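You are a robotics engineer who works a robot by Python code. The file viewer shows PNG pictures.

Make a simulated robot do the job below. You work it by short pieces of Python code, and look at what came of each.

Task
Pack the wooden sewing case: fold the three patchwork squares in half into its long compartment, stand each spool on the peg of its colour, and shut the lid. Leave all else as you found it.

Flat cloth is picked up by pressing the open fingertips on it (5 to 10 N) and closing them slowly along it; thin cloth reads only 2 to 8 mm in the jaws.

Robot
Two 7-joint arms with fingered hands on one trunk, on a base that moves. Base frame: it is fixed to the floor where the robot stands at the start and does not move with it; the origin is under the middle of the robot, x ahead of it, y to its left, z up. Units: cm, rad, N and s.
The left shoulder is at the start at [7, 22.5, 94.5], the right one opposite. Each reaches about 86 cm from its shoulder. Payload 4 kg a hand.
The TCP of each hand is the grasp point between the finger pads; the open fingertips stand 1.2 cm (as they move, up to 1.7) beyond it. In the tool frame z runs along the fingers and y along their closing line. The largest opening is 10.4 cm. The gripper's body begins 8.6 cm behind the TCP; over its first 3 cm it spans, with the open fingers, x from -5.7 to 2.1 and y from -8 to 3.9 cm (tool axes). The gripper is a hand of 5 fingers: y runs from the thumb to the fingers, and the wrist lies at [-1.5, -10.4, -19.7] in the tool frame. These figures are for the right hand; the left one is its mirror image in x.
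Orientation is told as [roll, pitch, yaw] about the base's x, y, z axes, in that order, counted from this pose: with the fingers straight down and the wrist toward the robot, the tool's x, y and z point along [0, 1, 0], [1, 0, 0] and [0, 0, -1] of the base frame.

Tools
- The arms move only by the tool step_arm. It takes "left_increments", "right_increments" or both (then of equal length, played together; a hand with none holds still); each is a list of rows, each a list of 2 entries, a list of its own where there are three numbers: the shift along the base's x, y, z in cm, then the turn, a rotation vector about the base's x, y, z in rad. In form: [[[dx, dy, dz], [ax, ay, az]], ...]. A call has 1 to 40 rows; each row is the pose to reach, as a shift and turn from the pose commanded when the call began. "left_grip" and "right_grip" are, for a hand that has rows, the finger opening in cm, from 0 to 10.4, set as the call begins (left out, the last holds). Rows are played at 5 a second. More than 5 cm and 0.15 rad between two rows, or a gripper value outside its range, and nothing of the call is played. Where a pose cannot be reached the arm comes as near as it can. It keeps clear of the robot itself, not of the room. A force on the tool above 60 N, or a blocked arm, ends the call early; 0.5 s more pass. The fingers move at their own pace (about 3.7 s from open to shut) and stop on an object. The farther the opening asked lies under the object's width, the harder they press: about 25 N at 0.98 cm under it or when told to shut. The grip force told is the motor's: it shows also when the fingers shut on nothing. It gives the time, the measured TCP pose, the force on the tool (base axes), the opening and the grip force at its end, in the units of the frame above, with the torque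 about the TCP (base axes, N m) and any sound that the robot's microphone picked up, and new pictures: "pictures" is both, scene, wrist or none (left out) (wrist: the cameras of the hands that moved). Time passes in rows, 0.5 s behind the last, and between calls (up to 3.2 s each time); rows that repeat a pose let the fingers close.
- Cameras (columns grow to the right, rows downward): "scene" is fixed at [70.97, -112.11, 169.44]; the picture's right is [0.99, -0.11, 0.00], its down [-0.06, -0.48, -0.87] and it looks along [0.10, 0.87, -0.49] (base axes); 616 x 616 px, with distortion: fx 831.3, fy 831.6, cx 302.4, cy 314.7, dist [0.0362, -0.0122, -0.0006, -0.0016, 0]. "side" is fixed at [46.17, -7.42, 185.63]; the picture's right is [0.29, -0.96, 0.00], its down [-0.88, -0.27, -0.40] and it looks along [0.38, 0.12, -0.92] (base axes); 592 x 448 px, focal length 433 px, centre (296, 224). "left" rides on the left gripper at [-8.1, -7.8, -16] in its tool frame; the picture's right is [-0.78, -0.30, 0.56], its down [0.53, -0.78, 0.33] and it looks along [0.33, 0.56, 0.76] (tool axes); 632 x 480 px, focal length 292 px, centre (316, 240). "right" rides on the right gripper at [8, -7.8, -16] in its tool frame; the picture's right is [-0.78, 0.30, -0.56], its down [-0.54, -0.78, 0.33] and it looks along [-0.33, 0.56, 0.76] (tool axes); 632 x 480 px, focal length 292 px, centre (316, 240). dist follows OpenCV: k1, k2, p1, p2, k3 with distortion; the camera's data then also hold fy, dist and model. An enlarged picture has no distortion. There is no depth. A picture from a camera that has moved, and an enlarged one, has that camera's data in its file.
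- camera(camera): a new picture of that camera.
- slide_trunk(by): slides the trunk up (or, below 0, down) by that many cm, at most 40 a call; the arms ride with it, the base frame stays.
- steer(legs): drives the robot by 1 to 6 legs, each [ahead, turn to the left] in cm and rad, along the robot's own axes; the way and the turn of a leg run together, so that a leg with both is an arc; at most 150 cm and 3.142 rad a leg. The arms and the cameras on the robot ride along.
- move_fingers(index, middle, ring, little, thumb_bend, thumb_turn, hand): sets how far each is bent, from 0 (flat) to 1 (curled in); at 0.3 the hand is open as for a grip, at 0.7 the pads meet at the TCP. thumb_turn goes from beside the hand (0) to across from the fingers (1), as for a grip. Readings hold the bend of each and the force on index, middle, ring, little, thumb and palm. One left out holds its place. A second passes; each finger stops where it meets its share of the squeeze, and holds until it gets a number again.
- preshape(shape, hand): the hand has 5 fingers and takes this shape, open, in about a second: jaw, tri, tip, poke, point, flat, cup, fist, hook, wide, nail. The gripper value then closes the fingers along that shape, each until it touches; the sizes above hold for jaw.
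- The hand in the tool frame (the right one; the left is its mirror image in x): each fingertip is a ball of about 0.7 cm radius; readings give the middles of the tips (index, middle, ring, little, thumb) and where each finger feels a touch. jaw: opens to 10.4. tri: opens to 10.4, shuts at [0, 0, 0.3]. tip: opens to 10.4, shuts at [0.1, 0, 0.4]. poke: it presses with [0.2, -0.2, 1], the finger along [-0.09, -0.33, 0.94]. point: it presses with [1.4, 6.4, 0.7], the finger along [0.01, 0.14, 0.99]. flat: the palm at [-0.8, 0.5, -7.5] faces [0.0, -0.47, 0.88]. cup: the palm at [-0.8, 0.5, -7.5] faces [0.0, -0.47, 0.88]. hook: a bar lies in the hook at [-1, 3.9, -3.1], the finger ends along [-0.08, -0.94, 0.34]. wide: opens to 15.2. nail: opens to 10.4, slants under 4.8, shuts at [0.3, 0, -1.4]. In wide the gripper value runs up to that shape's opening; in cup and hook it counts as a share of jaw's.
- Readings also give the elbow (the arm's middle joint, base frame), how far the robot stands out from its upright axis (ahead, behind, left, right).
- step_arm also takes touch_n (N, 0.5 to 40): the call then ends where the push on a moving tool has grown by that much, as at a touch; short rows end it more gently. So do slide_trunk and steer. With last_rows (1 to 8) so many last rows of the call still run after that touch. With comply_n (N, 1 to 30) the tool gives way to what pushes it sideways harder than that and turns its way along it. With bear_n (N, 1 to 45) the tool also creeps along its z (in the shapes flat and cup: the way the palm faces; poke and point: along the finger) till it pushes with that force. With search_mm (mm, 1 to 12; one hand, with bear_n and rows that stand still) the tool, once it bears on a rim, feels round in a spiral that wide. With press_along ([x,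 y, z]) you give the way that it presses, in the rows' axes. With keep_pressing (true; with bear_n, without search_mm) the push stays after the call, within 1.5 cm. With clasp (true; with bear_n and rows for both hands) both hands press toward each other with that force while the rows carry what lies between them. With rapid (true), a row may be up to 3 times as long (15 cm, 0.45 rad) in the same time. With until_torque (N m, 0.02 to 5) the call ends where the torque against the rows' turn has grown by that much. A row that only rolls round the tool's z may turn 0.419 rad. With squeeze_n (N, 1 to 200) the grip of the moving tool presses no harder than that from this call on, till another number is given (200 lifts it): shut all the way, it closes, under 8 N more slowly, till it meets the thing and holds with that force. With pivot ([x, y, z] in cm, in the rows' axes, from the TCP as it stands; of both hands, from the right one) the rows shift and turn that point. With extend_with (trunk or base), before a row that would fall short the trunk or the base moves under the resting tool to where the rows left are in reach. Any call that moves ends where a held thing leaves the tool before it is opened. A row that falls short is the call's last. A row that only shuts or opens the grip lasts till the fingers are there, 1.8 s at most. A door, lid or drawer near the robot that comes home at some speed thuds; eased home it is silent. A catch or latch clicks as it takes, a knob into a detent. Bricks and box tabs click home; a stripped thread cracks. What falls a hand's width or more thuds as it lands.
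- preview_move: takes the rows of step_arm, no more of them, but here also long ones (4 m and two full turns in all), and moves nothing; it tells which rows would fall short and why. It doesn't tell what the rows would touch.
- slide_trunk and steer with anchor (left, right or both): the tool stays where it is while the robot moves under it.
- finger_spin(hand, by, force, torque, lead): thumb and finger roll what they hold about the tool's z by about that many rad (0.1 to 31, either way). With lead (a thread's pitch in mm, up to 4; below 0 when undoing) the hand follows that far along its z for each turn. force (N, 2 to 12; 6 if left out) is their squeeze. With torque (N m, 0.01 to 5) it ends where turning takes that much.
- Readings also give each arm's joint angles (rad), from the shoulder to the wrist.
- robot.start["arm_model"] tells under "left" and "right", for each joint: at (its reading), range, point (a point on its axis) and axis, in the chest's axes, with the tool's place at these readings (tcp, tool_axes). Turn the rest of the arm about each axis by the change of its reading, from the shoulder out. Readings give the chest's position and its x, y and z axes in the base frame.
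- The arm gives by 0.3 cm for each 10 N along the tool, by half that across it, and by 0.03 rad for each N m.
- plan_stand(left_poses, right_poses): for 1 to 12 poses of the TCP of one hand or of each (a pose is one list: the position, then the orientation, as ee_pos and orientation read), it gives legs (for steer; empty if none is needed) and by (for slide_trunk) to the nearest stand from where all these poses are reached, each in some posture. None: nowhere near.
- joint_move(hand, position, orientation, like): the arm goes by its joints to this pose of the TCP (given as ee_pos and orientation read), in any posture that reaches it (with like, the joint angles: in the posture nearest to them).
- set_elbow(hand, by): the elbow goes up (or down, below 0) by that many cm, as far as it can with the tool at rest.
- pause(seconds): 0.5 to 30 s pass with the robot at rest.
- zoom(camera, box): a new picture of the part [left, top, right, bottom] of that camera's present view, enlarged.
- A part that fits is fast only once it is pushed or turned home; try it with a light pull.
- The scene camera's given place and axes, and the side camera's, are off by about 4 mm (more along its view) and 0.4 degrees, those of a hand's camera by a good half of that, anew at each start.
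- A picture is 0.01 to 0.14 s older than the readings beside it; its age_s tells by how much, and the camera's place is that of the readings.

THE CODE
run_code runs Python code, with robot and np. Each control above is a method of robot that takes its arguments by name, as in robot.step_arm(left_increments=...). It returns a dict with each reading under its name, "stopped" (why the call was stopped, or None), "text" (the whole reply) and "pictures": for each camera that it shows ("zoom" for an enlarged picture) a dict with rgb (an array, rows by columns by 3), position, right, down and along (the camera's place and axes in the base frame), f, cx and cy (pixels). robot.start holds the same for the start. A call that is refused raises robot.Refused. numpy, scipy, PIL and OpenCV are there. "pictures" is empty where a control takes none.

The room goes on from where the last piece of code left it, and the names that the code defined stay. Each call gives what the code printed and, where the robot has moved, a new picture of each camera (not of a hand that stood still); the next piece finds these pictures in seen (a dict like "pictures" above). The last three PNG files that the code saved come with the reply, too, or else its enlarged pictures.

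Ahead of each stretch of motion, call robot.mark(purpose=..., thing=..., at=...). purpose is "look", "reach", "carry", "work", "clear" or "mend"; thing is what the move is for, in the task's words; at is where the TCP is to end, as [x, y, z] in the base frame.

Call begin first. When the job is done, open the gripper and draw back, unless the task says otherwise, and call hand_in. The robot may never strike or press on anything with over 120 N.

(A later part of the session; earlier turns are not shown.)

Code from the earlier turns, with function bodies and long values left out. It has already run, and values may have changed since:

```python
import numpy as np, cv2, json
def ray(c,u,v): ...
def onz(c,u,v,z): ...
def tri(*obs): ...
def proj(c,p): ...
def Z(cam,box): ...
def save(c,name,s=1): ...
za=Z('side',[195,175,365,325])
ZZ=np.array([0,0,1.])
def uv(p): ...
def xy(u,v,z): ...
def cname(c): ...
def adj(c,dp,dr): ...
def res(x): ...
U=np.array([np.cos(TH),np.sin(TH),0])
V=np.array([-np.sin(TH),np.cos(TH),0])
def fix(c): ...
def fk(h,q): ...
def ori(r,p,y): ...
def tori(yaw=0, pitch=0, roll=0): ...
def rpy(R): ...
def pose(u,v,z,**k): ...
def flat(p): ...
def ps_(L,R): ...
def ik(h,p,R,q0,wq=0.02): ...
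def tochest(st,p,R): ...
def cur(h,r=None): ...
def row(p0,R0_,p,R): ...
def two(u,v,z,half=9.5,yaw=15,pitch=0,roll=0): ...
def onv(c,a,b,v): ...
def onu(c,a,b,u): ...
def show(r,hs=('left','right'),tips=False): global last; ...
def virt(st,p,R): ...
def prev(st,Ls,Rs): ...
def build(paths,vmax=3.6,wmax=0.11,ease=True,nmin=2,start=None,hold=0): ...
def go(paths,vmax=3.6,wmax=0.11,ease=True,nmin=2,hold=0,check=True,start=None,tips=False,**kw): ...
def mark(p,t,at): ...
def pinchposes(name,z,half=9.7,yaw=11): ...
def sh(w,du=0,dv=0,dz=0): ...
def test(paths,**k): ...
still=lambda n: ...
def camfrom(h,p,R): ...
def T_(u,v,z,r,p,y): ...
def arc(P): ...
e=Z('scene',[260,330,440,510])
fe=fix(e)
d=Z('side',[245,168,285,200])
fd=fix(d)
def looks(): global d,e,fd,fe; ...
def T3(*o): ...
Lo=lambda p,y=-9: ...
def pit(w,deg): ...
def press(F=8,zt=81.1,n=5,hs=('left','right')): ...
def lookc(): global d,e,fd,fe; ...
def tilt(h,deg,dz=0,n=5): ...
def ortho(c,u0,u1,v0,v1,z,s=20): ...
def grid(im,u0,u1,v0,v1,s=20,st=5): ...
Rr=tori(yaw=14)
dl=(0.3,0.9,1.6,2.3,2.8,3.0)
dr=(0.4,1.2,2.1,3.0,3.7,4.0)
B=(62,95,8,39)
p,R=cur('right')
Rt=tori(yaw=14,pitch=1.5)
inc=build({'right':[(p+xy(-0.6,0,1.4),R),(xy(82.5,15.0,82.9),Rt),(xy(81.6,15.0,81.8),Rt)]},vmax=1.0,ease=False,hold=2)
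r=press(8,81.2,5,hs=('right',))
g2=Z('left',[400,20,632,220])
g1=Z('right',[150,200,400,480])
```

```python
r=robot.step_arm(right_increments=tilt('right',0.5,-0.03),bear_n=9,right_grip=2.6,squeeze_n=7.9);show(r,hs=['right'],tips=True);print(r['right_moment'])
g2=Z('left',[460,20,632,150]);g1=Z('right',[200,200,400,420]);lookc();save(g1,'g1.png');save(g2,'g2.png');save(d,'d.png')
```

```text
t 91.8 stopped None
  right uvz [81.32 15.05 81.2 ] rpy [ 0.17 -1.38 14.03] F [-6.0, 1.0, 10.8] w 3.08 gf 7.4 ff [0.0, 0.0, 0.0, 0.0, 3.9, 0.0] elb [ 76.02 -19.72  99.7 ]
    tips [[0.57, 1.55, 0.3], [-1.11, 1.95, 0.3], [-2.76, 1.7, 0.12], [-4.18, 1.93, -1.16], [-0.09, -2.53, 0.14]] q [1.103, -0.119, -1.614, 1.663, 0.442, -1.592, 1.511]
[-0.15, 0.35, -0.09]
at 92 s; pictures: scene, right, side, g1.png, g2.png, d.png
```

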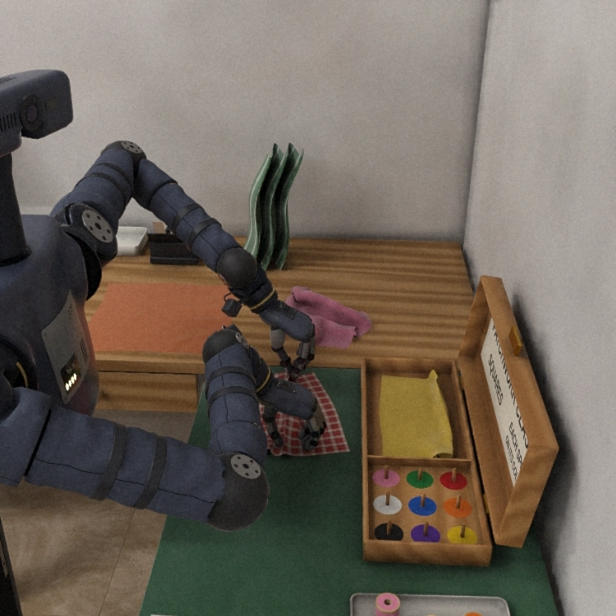

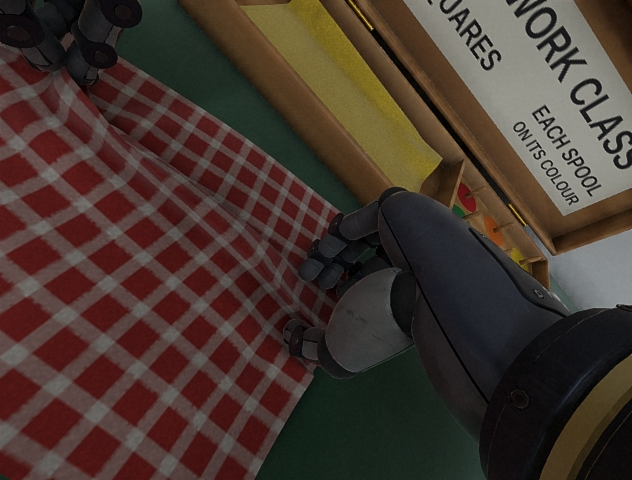

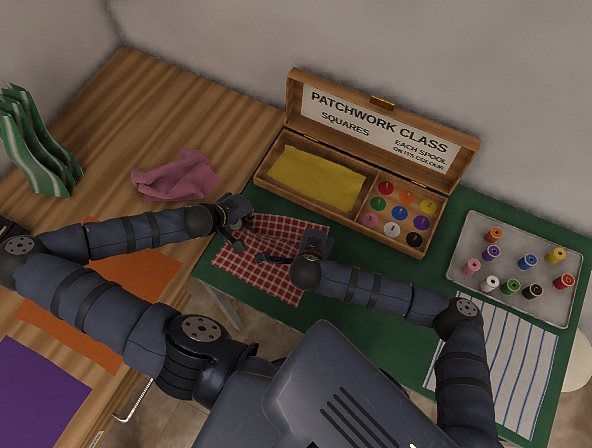

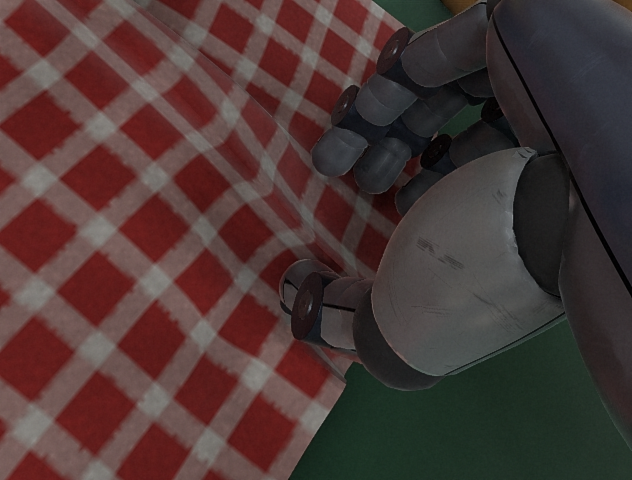

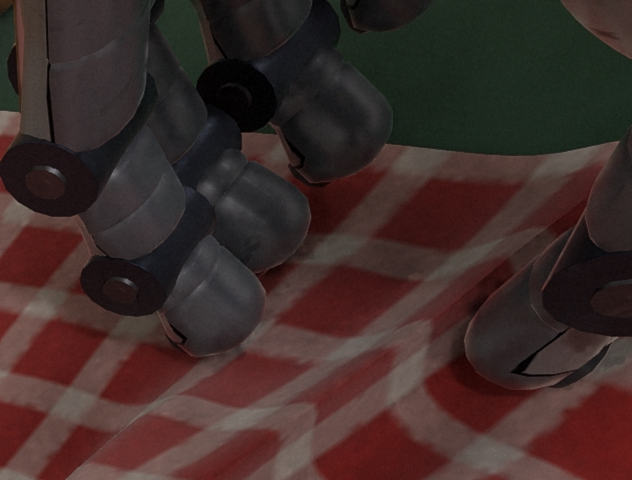

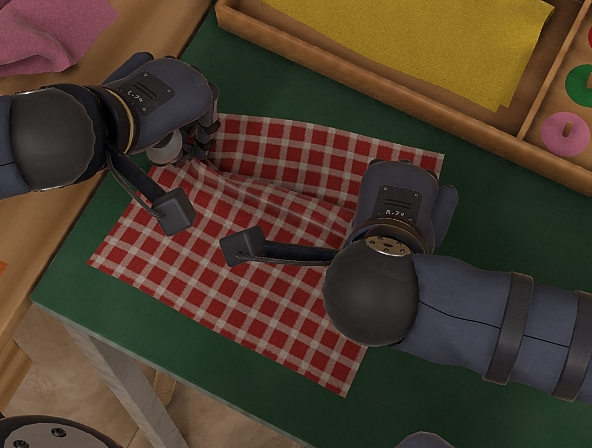

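```python
rows=[[[float(a) for a in xy(x,0,0)],[0,0,0]] for x in (0.3,0.6,0.8,0.8,0.8,0.8,0.8,0.8)]
r=robot.step_arm(right_increments=rows,bear_n=8,right_grip=0,squeeze_n=10);show(r,hs=['right'],tips=True);print(r['right_moment'])
g2=Z('left',[460,20,632,150]);g1=Z('right',[200,200,400,420]);lookc();save(g1,'g1.png');save(g2,'g2.png');save(e,'d.png')
```

```text
t 93.9 stopped None
  right uvz [82.24 15.09 81.13] rpy [ 0.23 -1.89 14.03] F [-4.4, 0.9, 10.2] w 0.73 gf 10.3 ff [0.0, 0.0, 0.0, 0.0, 3.1, 0.0] elb [ 76.04 -19.82  99.8 ]
    tips [[0.59, 0.55, 0.29], [-1.13, 0.84, 0.3], [-2.67, 0.54, 0.1], [-4.21, 0.68, -1.19], [0.08, -0.89, 0.17]] q [1.105, -0.115, -1.609, 1.646, 0.435, -1.573, 1.499]
[0.17, 0.0, -0.01]
at 94 s; pictures: scene, right, side, g1.png, g2.png, d.png
```

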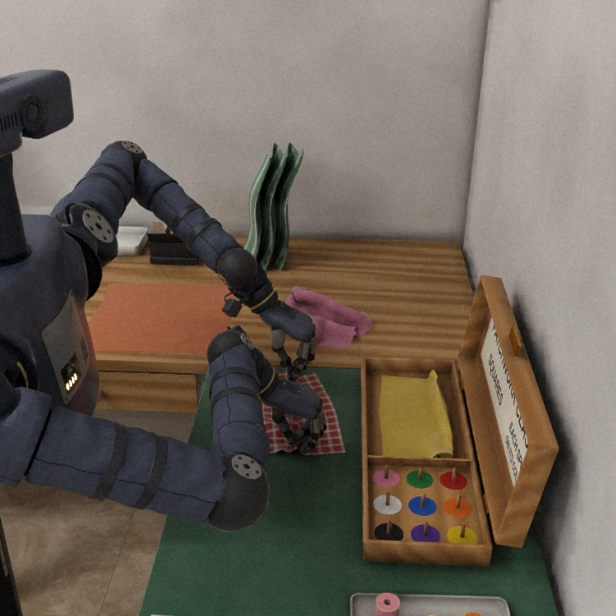

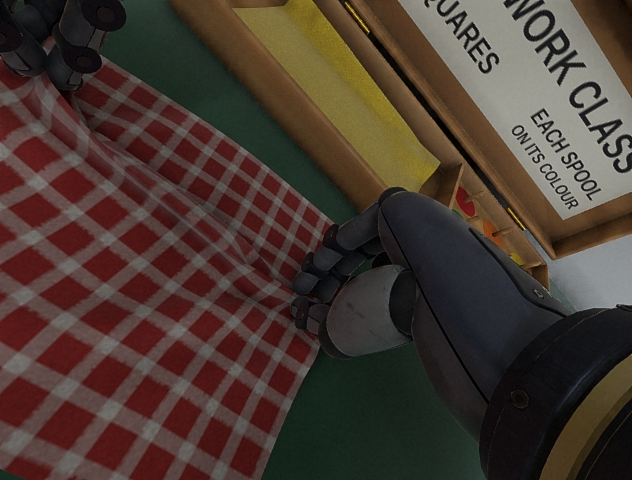

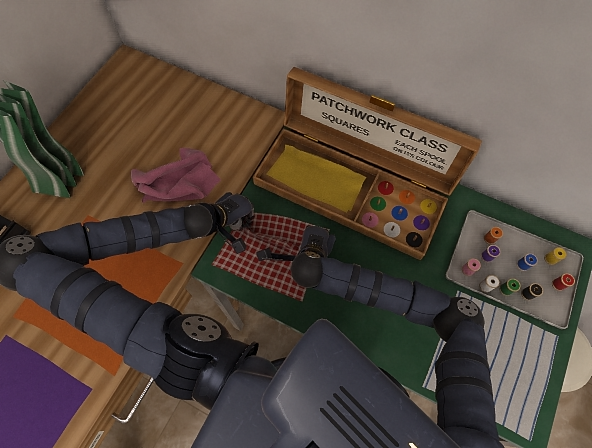

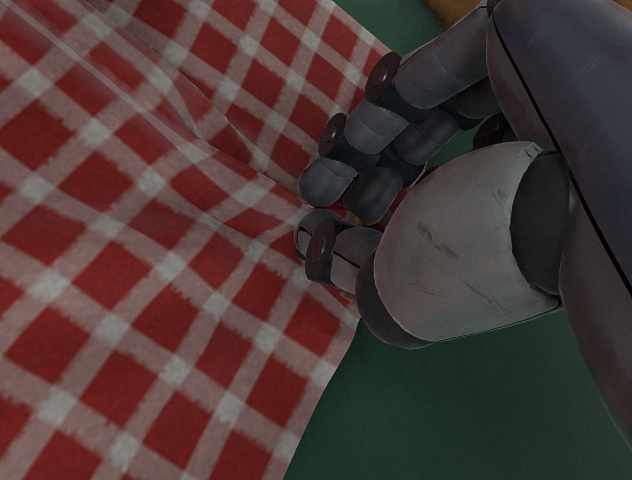

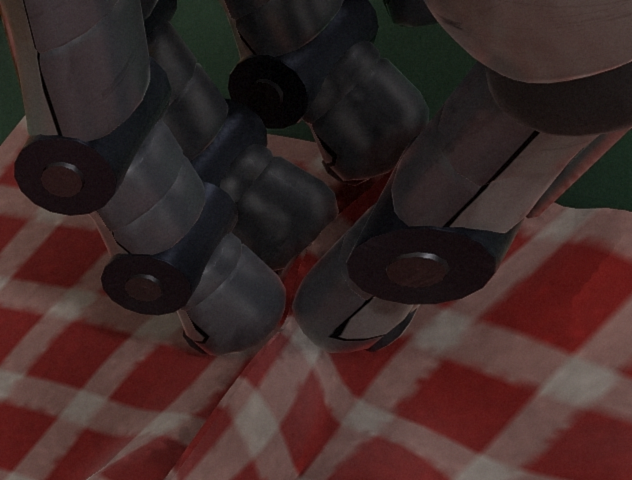

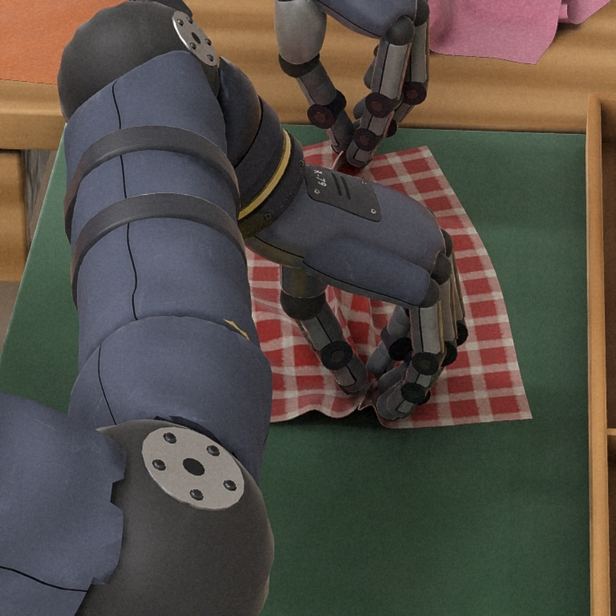

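```python
mark('carry','checked patchwork square',xy(82,15.1,86.5))
pl,Rl=cur('left');pr_,Rr=cur('right')
r=go({'left':[(pl+xy(0.5,0,0.3),Rl),(pl+xy(1.5,0,3.4),Rl)],'right':[(pr_+xy(0,0,2),Rr),(pr_+xy(-0.2,0,5.4),Rr)]},vmax=0.8,tips=True)
lookc()
```

```text
t 96.3 stopped None
  left uvz [81.88 33.11 86.56] rpy [ 0.29 -0.8  -9.81] F [0.4, 0.3, 1.2] w 0.0 gf 15.8 ff [0.0, 0.0, 0.0, 0.1, 0.0, 0.0] elb [ 46.8   52.33 116.  ]
    tips [[-0.87, 0.48, 0.43], [1.15, 0.08, 0.32], [2.77, -0.03, 0.08], [4.3, 0.22, -1.2], [-0.15, -0.36, 0.16]] q [0.731, 1.66, -1.082, 2.258, 0.948, -0.705, 0.73]
  right uvz [82.3  14.96 85.91] rpy [-0.11 -1.89 13.8 ] F [2.6, 1.6, -2.0] w 0.49 gf 10.2 ff [0.0, 0.0, 0.0, 0.0, 0.0, 0.0] elb [ 76.91 -19.57 101.6 ]
    tips [[0.65, 0.59, 0.32], [-1.15, 0.72, 0.25], [-2.75, 0.27, 0.06], [-4.36, 0.42, -1.15], [0.1, -0.8, 0.2]] q [1.161, -0.126, -1.524, 1.705, 0.494, -1.674, 1.464]
at 96 s; pictures: scene, right, left, side, 223_zoom.png, 224_zoom.png
```

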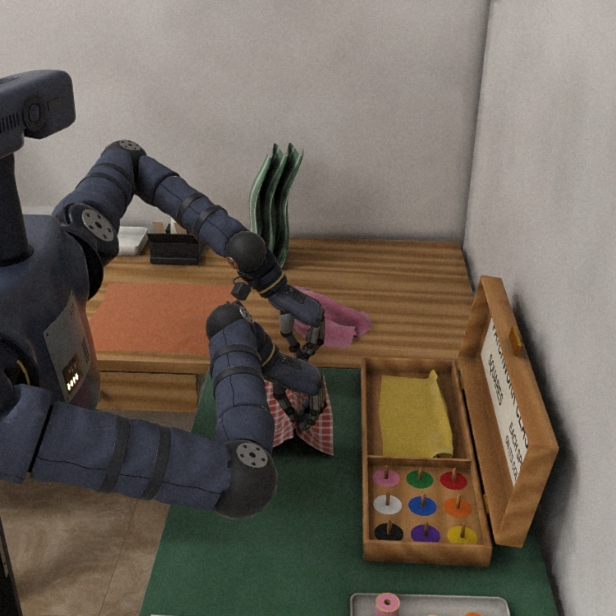

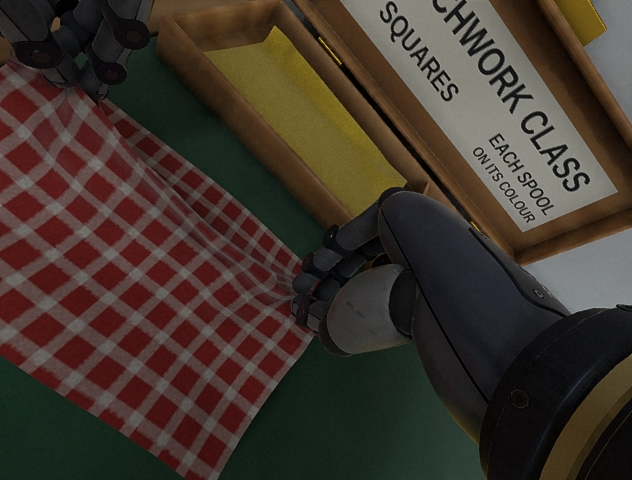

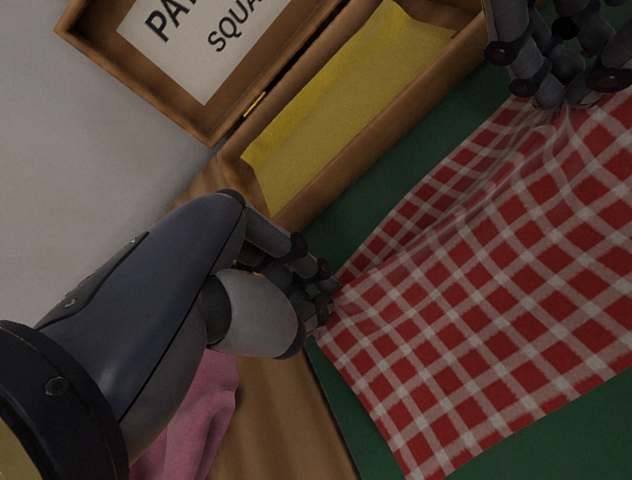

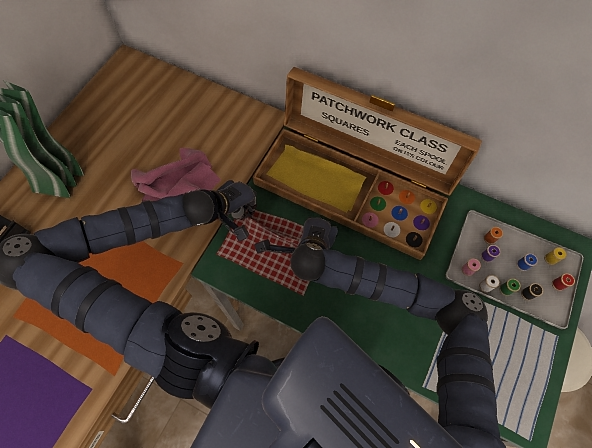

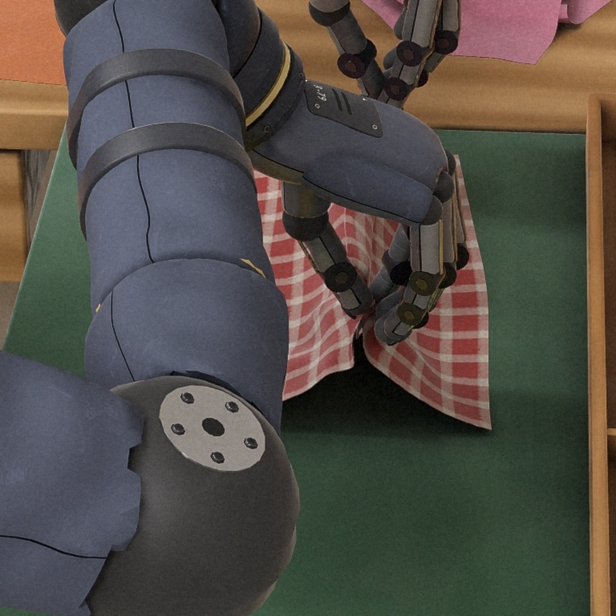

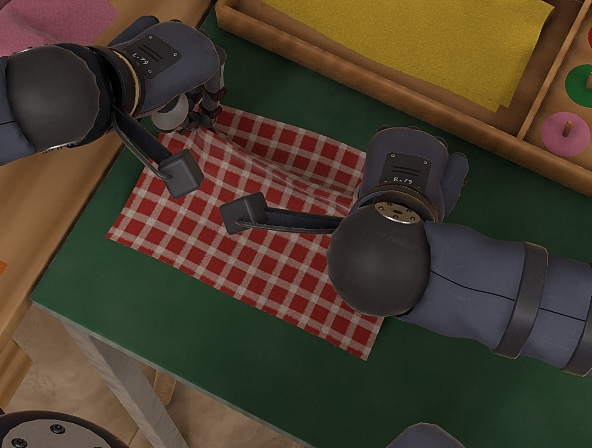

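```python
mark('carry','checked patchwork square',xy(98,13.65,99.3))
pl,Rl=cur('left');pr_,Rr=cur('right')
r=go({'left':[(xy(84,32.8,95.5),Rl),(xy(90,32.0,99.8),tori(yaw=-10,pitch=3)),(xy(98,31.8,99.8),tori(yaw=-10,pitch=5))],
      'right':[(xy(84.2,14.65,95),Rr),(xy(90,13.85,99.5),tori(yaw=14,pitch=5)),(xy(98,13.65,99.5),tori(yaw=14,pitch=8))]},vmax=2.2,tips=True)
looks()
```

```text
t 99.6 stopped None
  left uvz [97.94 31.89 99.77] rpy [  0.29  -4.81 -10.1 ] F [-0.2, 1.6, 0.5] w 0.0 gf 15.6 ff [0.0, 0.1, 0.0, 0.0, 0.0, 0.1] elb [ 60.27  48.99 108.5 ]
    tips [[-0.87, 0.48, 0.43], [1.15, 0.08, 0.32], [2.77, -0.03, 0.08], [4.3, 0.22, -1.2], [-0.15, -0.36, 0.16]] q [1.061, 1.159, -0.791, 1.81, 1.178, -1.229, 0.372]
  right uvz [98.01 13.68 99.46] rpy [ 0.11 -7.91 14.08] F [1.9, 0.0, -2.1] w 0.49 gf 10.4 ff [0.0, 0.0, 0.1, 0.0, 0.0, 0.0] elb [ 79.79 -21.5  116.1 ]
    tips [[0.65, 0.59, 0.32], [-1.15, 0.72, 0.25], [-2.75, 0.27, 0.06], [-4.36, 0.42, -1.15], [0.1, -0.8, 0.2]] q [1.621, -0.065, -1.532, 1.374, 0.874, -1.34, 1.271]
at 100 s; pictures: scene, right, left, side, 228_zoom.png, 229_zoom.png
```

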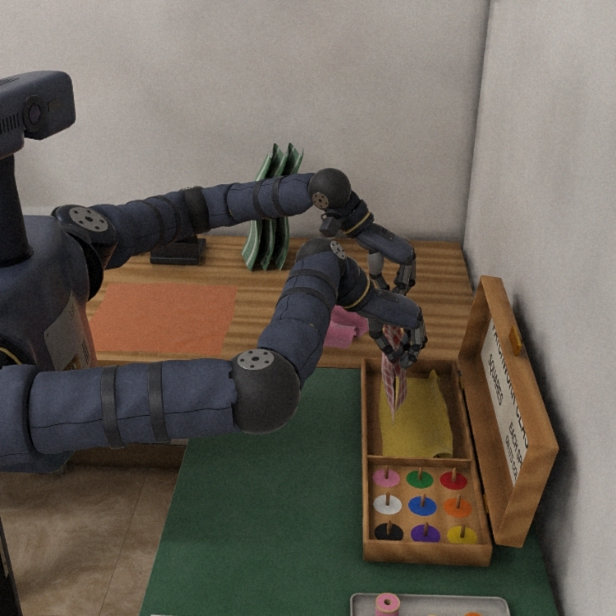

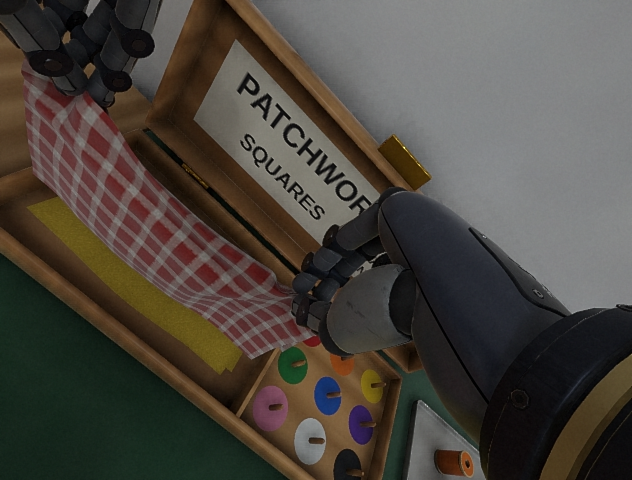

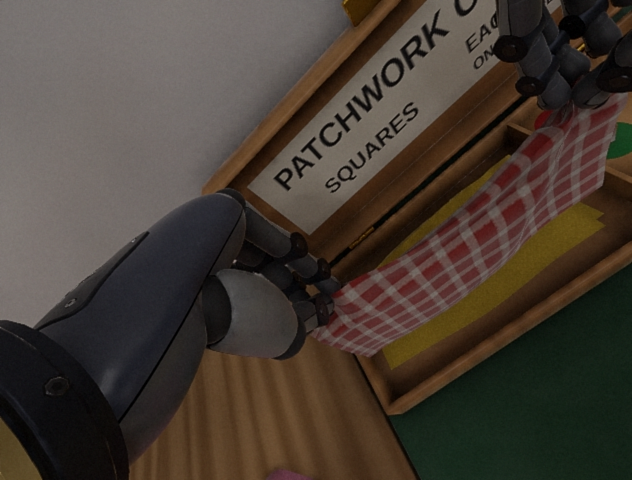

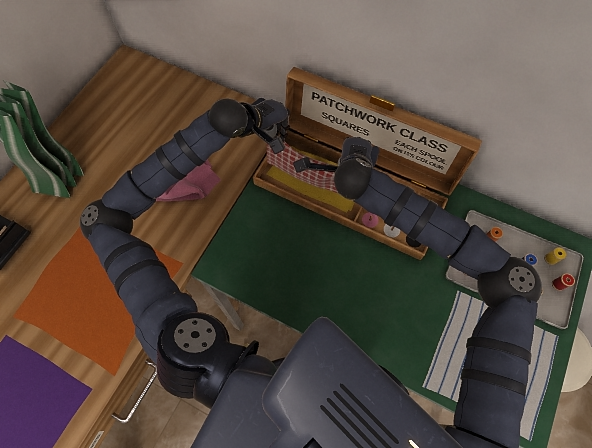

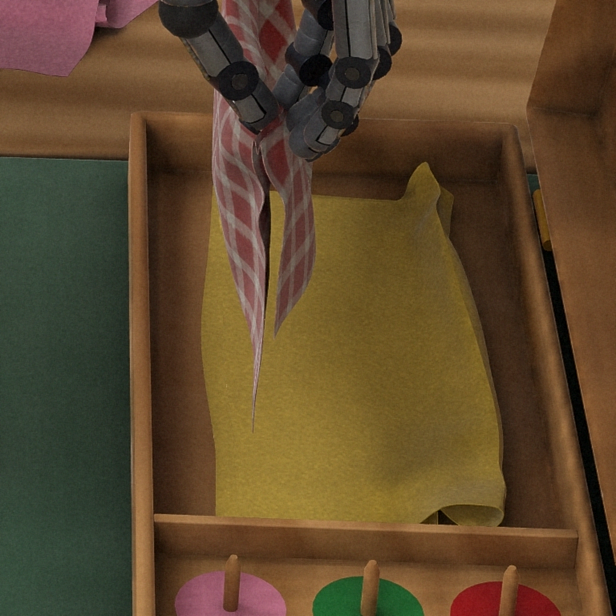

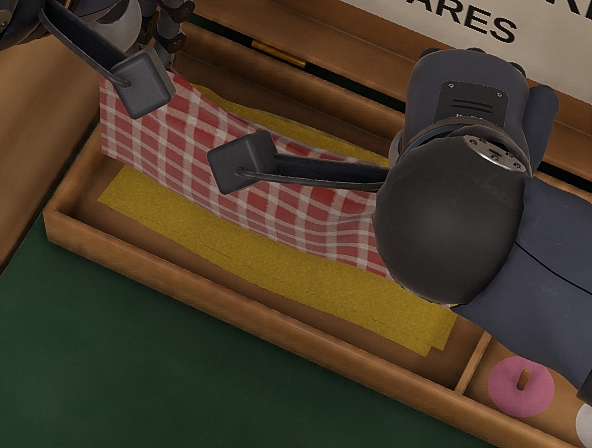

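```python
print('R long',T3((fe,254,432),(seen['right'],251,359),(seen['left'],602,186)))
print('R short',[uv(onv(fe,275,337,v)) for v in (11,12)])
print('L long',T3((fd,101,153),(seen['right'],34,175),(seen['left'],370,356)))
g1=Z('right',[0,40,330,400]);g2=Z('left',[290,70,632,400]);g3=Z('scene',[365,300,445,430])
```

```text
R long (array([97.74, 10.9 , 85.81]), [0.07, 0.25, 0.24])
R short [array([98.36, 11.  , 90.47]), array([98.45, 12.  , 89.74])]
L long (array([98.51, 36.63, 84.29]), [0.21, 0.19, 0.19])
at 100 s; pictures: 231_zoom.png, 232_zoom.png, 233_zoom.png
```

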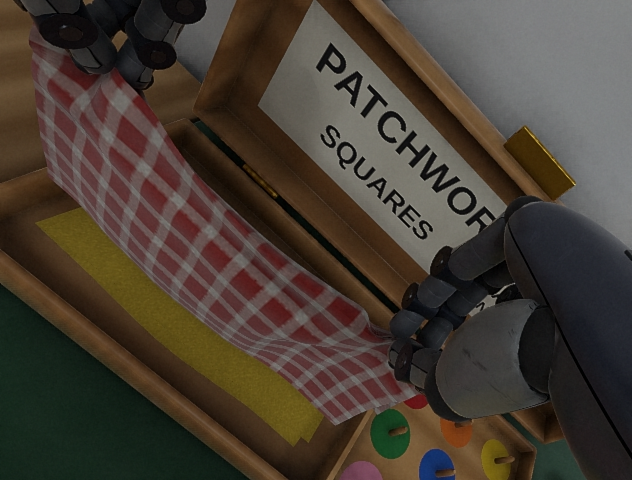

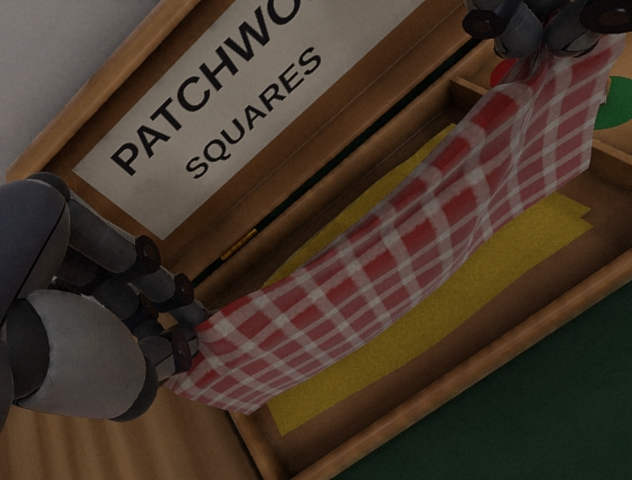

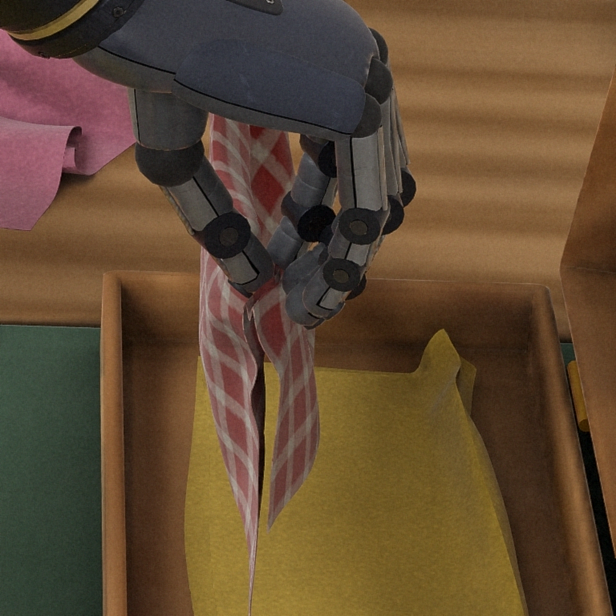

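```python
mark('work','checked patchwork square',xy(107.4,13.5,92.3))
def W2(u,z,p,dzl=0.6,dul=-0.3,vl=31.75,vr=13.35,yl=-10,yr=14): return (xy(u+dul,vl,z+dzl),tori(yaw=yl,pitch=p)),(xy(u,vr,z),tori(yaw=yr,pitch=p))
W=[W2(104.5,99.0,13),W2(108.7,97.3,16),W2(108.7,95.3,16),W2(106.8,93.8,15),W2(107.4,92.3,15)]
r=go({'left':[w[0] for w in W],'right':[w[1] for w in W]},vmax=1.1,wmax=.07)
looks()
```

```text
t 104.1 stopped None
  left uvz [107.15  31.71  92.88] rpy [ -0.23 -15.41 -10.1 ] F [-0.1, 0.0, 1.9] w 0.0 gf 16.2 ff [0.0, 0.0, 0.0, 0.0, 0.0, 0.0] elb [ 63.42  46.08 104.2 ]
  right uvz [107.38  13.32  92.32] rpy [  0.   -15.3   14.03] F [2.5, 0.3, -2.1] w 0.49 gf 10.2 ff [0.0, 0.0, 0.1, 0.0, 0.0, 0.0] elb [ 79.46 -19.63 111.5 ]
at 104 s; pictures: scene, right, left, side, 236_zoom.png, 237_zoom.png
```

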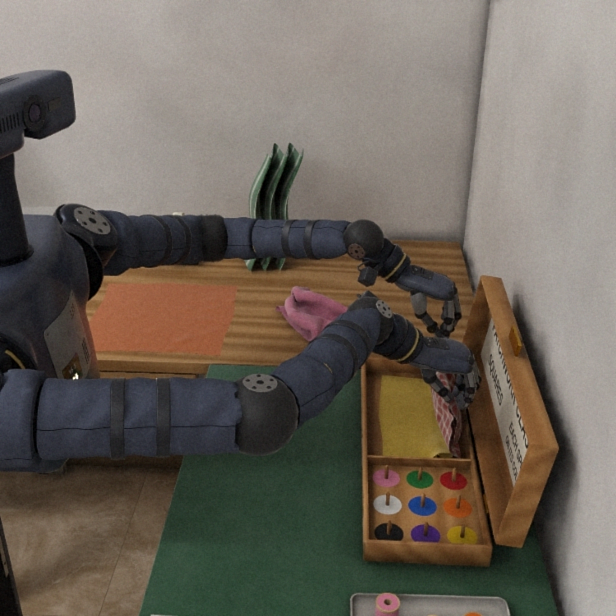

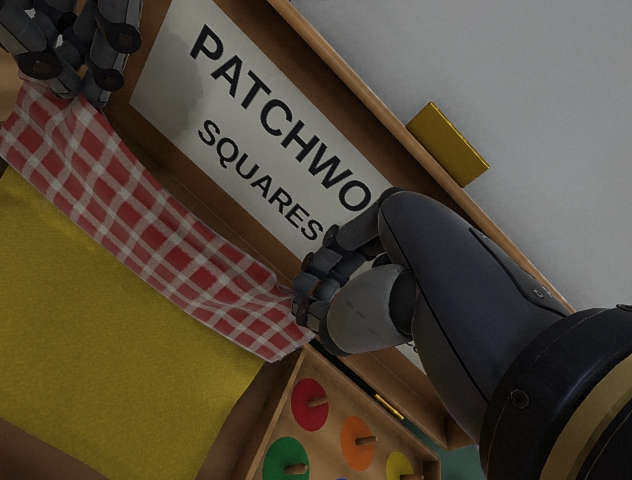

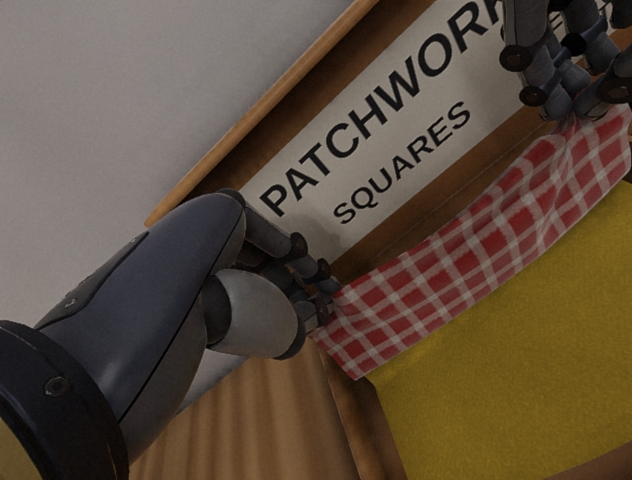

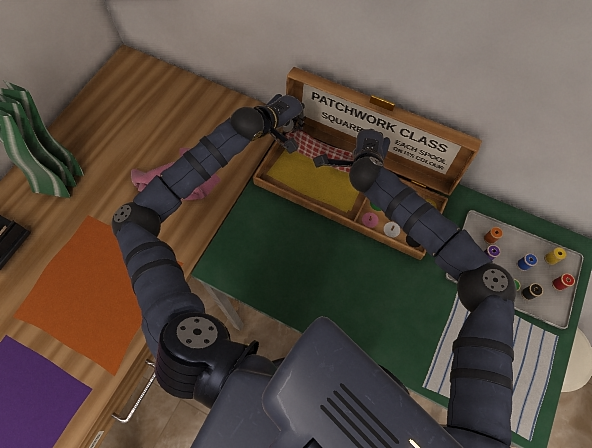

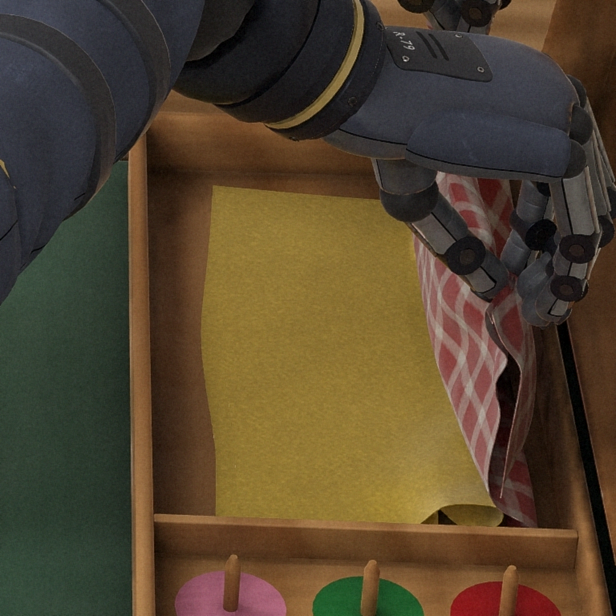

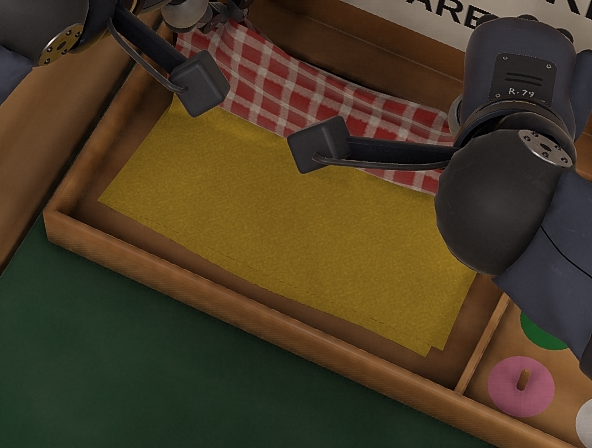

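```python
g3=Z('scene',[420,385,495,465]);f3_=fix(g3)
print(uv(onv(fe,501,500,11)),uv(onz(fe,537,527,81)))
```

```text
[107.81  11.    82.84] [109.49  11.67  81.  ]
at 104 s; pictures: 239_zoom.png
```

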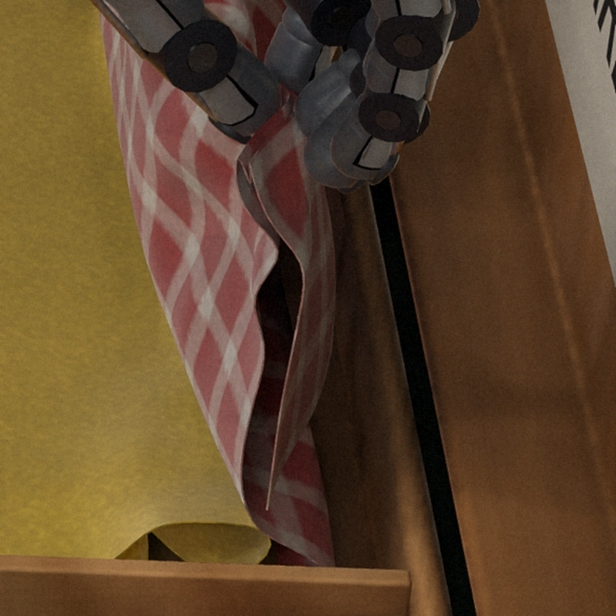

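```python
mark('work','checked patchwork square',xy(103.8,13.4,88))
W=[W2(108.7,92.0,15),W2(108.7,90.6,15),W2(106.5,89.6,14),W2(104.0,87.9,12)]
r=go({'left':[w[0] for w in W],'right':[w[1] for w in W]},vmax=0.9,wmax=.07)
looks()
```

```text
t 107.1 stopped None
  left uvz [103.65  31.7   88.5 ] rpy [ -0.23 -11.8   -9.81] F [2.6, -0.1, 1.8] w 0.0 gf 16.0 ff [0.0, 0.0, 0.1, 0.1, 0.0, 0.0] elb [ 61.08  47.31 103.9 ]
  right uvz [104.05  13.35  87.91] rpy [  0.11 -12.2   13.91] F [1.0, 0.1, -0.8] w 0.49 gf 9.9 ff [0.0, 0.0, 0.0, 0.0, 0.2, 0.1] elb [ 79.07 -20.31 108.2 ]
at 107 s; pictures: scene, right, left, side, 242_zoom.png, 243_zoom.png
```

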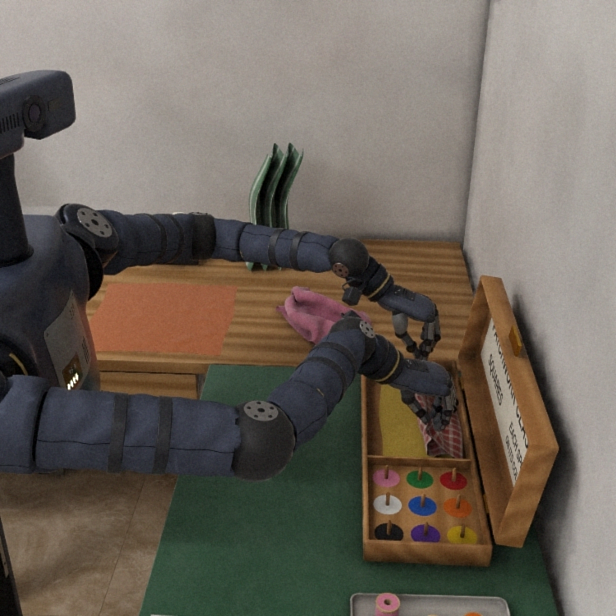

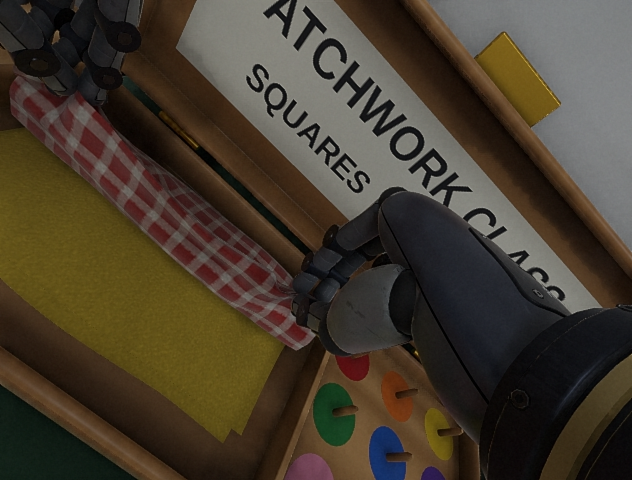

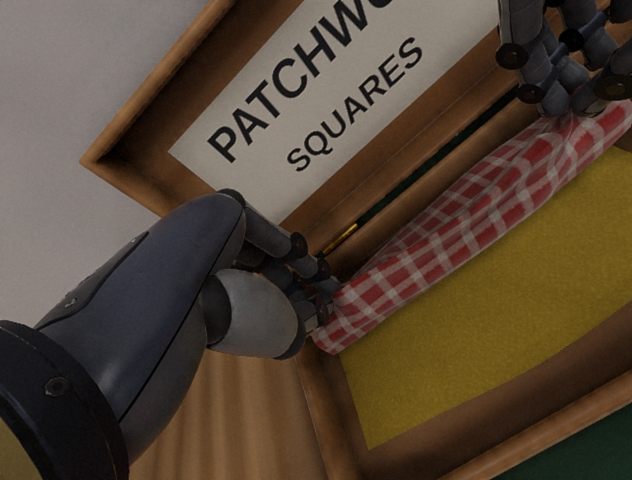

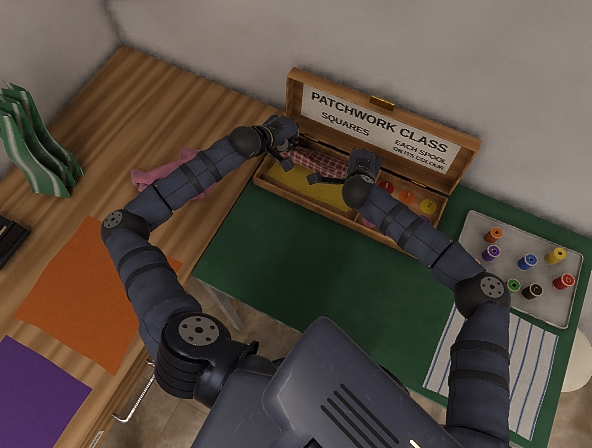

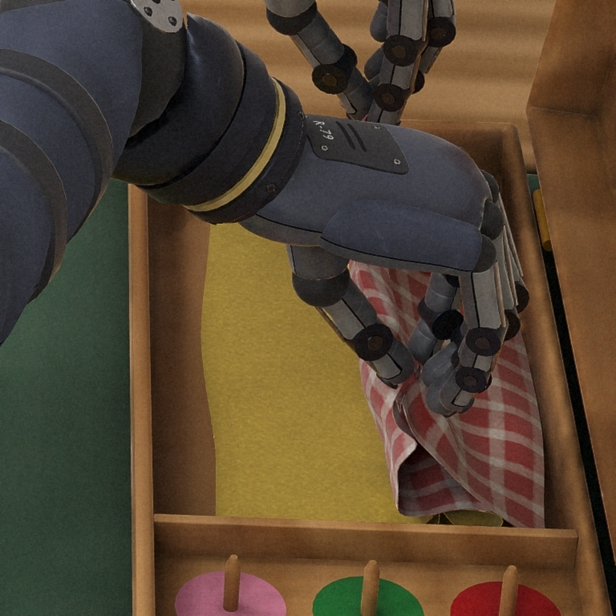

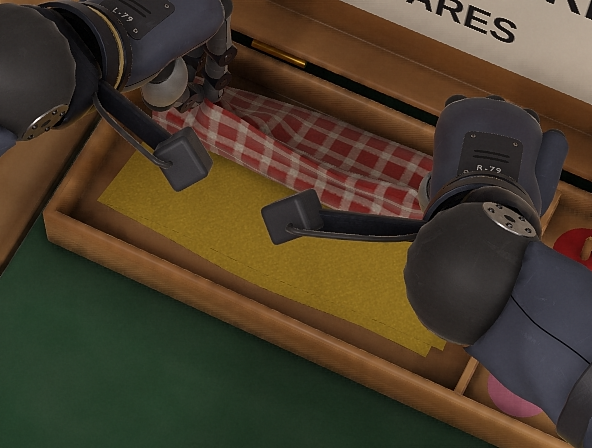

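```python
mark('work','checked patchwork square',xy(100.7,13.5,83.9))
W=[W2(101.9,86.0,12,dzl=0.2,dul=-0.9),W2(100.7,83.9,12,dzl=0,dul=-1.1,vr=13.45)]
r=go({'left':[w[0] for w in W],'right':[w[1] for w in W]},vmax=1.0,wmax=.07)
looks()
```

```text
t 109.4 stopped None
  left uvz [99.58 31.79 83.87] rpy [ -0.23 -11.8   -9.81] F [1.6, -1.1, 0.0] w 0.0 gf 16.0 ff [0.1, 0.0, 0.0, 0.1, 0.0, 0.0] elb [ 57.7   48.64 103.6 ]
  right uvz [100.69  13.47  83.91] rpy [  0.23 -11.57  13.91] F [1.9, -1.0, -0.5] w 0.49 gf 9.9 ff [0.1, 0.0, 0.0, 0.1, 0.1, 0.1] elb [ 78.29 -21.05 104.8 ]
at 110 s; pictures: scene, right, left, side, 247_zoom.png, 248_zoom.png
```

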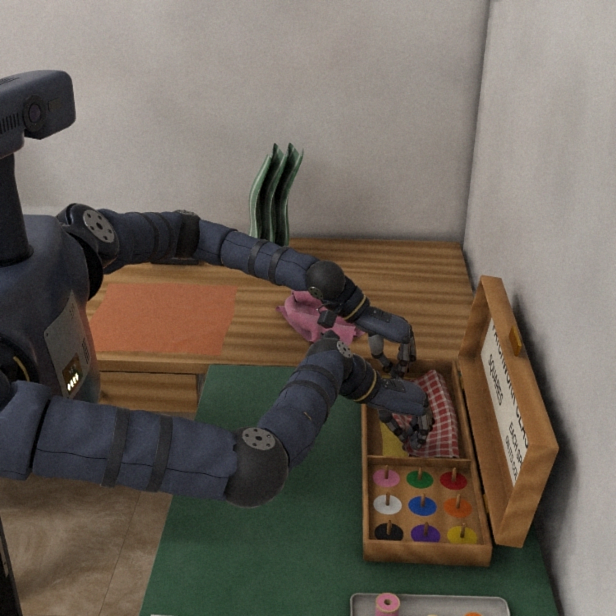

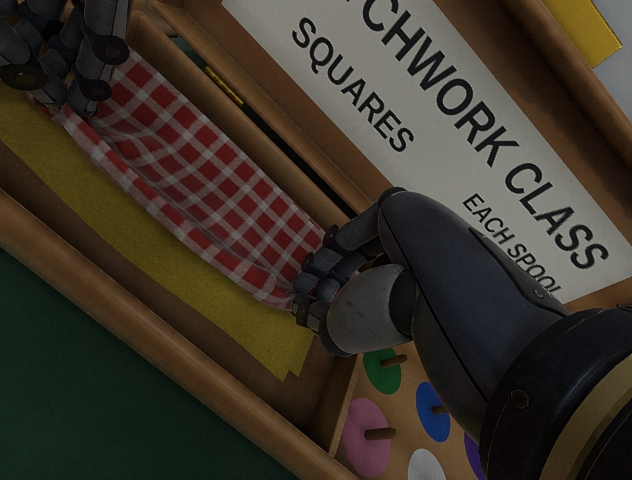

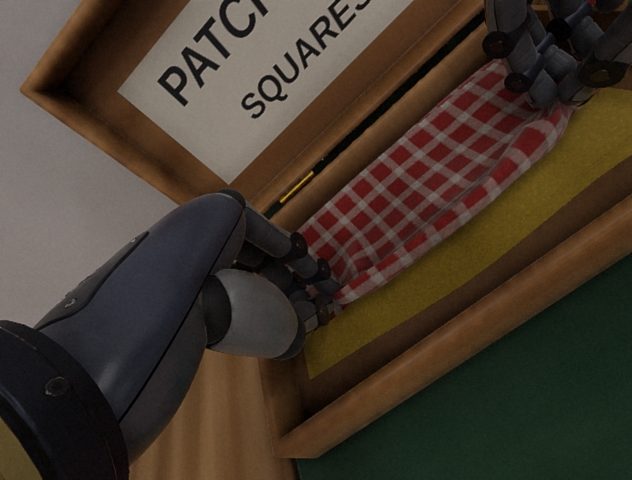

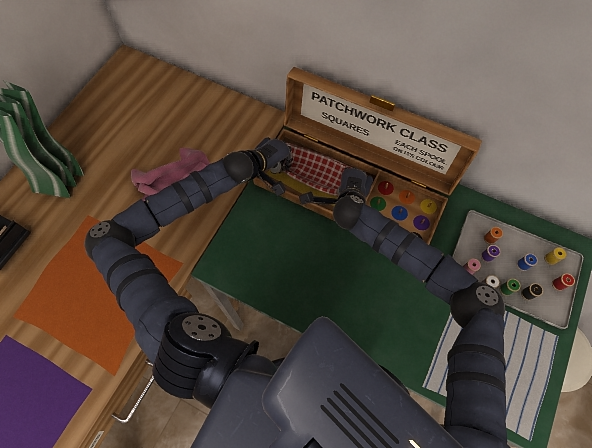

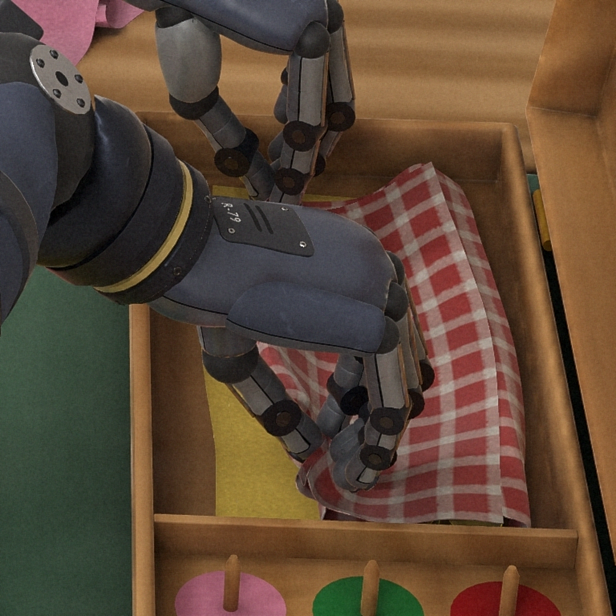

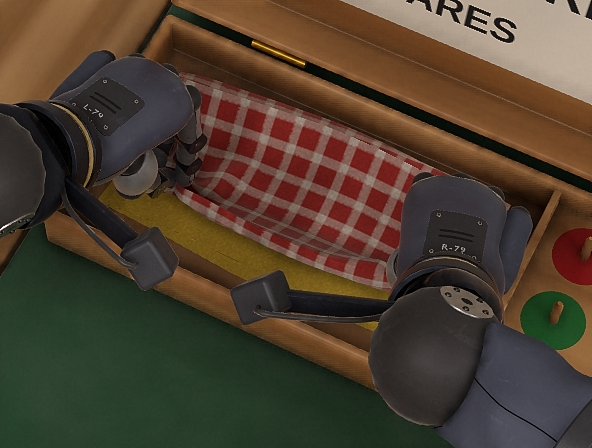

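```python
mark('work','checked patchwork square',xy(101.8,13.5,84))
pl,Rl=cur('left');pr_,Rr=cur('right')
r=go({'left':[(pl+xy(1.2,0,0.2),Rl)],'right':[(pr_+xy(1.2,0,0.2),Rr)]},vmax=0.5,ease=False)
looks();save(e,'e0.png')
mark('clear','checked patchwork square',xy(94,8,91))
pl,Rl=cur('left');pr_,Rr=cur('right')
inc=build({'left':[(pl+xy(-1.0,0,1.0),Rl),(pl+xy(-2.5,0,4),Rl),(xy(94,27,91),tori(yaw=-11,pitch=7))],'right':[(pr_+xy(-1.0,0,1.0),Rr),(pr_+xy(-2.5,0,4),Rr),(xy(94,7.5,91),tori(yaw=13,pitch=7))]},vmax=2.0)
inc={k:still(3)+v for k,v in inc.items()}
r=robot.step_arm(**inc,left_grip=2.6,right_grip=2.6);show(r)
looks();save(e,'e.png');save(d,'d.png')
```

```text
t 110.4 stopped None
  left uvz [100.84  31.83  84.11] rpy [  0.4  -11.97  -9.92] F [0.4, 0.4, 0.5] w 0.0 gf 16.2 ff [0.0, 0.0, 0.0, 0.0, 0.0, 0.0] elb [ 58.6   48.09 103.2 ]
  right uvz [101.85  13.46  84.07] rpy [  0.23 -11.57  13.91] F [1.9, -0.2, -1.3] w 0.49 gf 9.8 ff [0.1, 0.0, 0.1, 0.0, 0.0, 0.0] elb [ 78.32 -20.64 105.  ]
t 114.1 stopped None
  left uvz [93.98 26.96 91.  ] rpy [ -0.17  -7.1  -11.18] F [0.9, 0.1, 0.6] w 2.76 gf 0.1 ff [0.0, 0.0, 0.0, 0.0, 0.0, 0.0] elb [ 57.11  49.66 106.2 ]
  right uvz [94.01  7.49 91.07] rpy [-0.29 -7.33 12.99] F [1.4, 0.7, -1.5] w 2.45 gf 0.0 ff [0.0, 0.0, 0.0, 0.0, 0.0, 0.0] elb [ 79.34 -27.67 107.71]
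at 114 s; pictures: scene, right, left, side, e0.png, e.png, d.png
```

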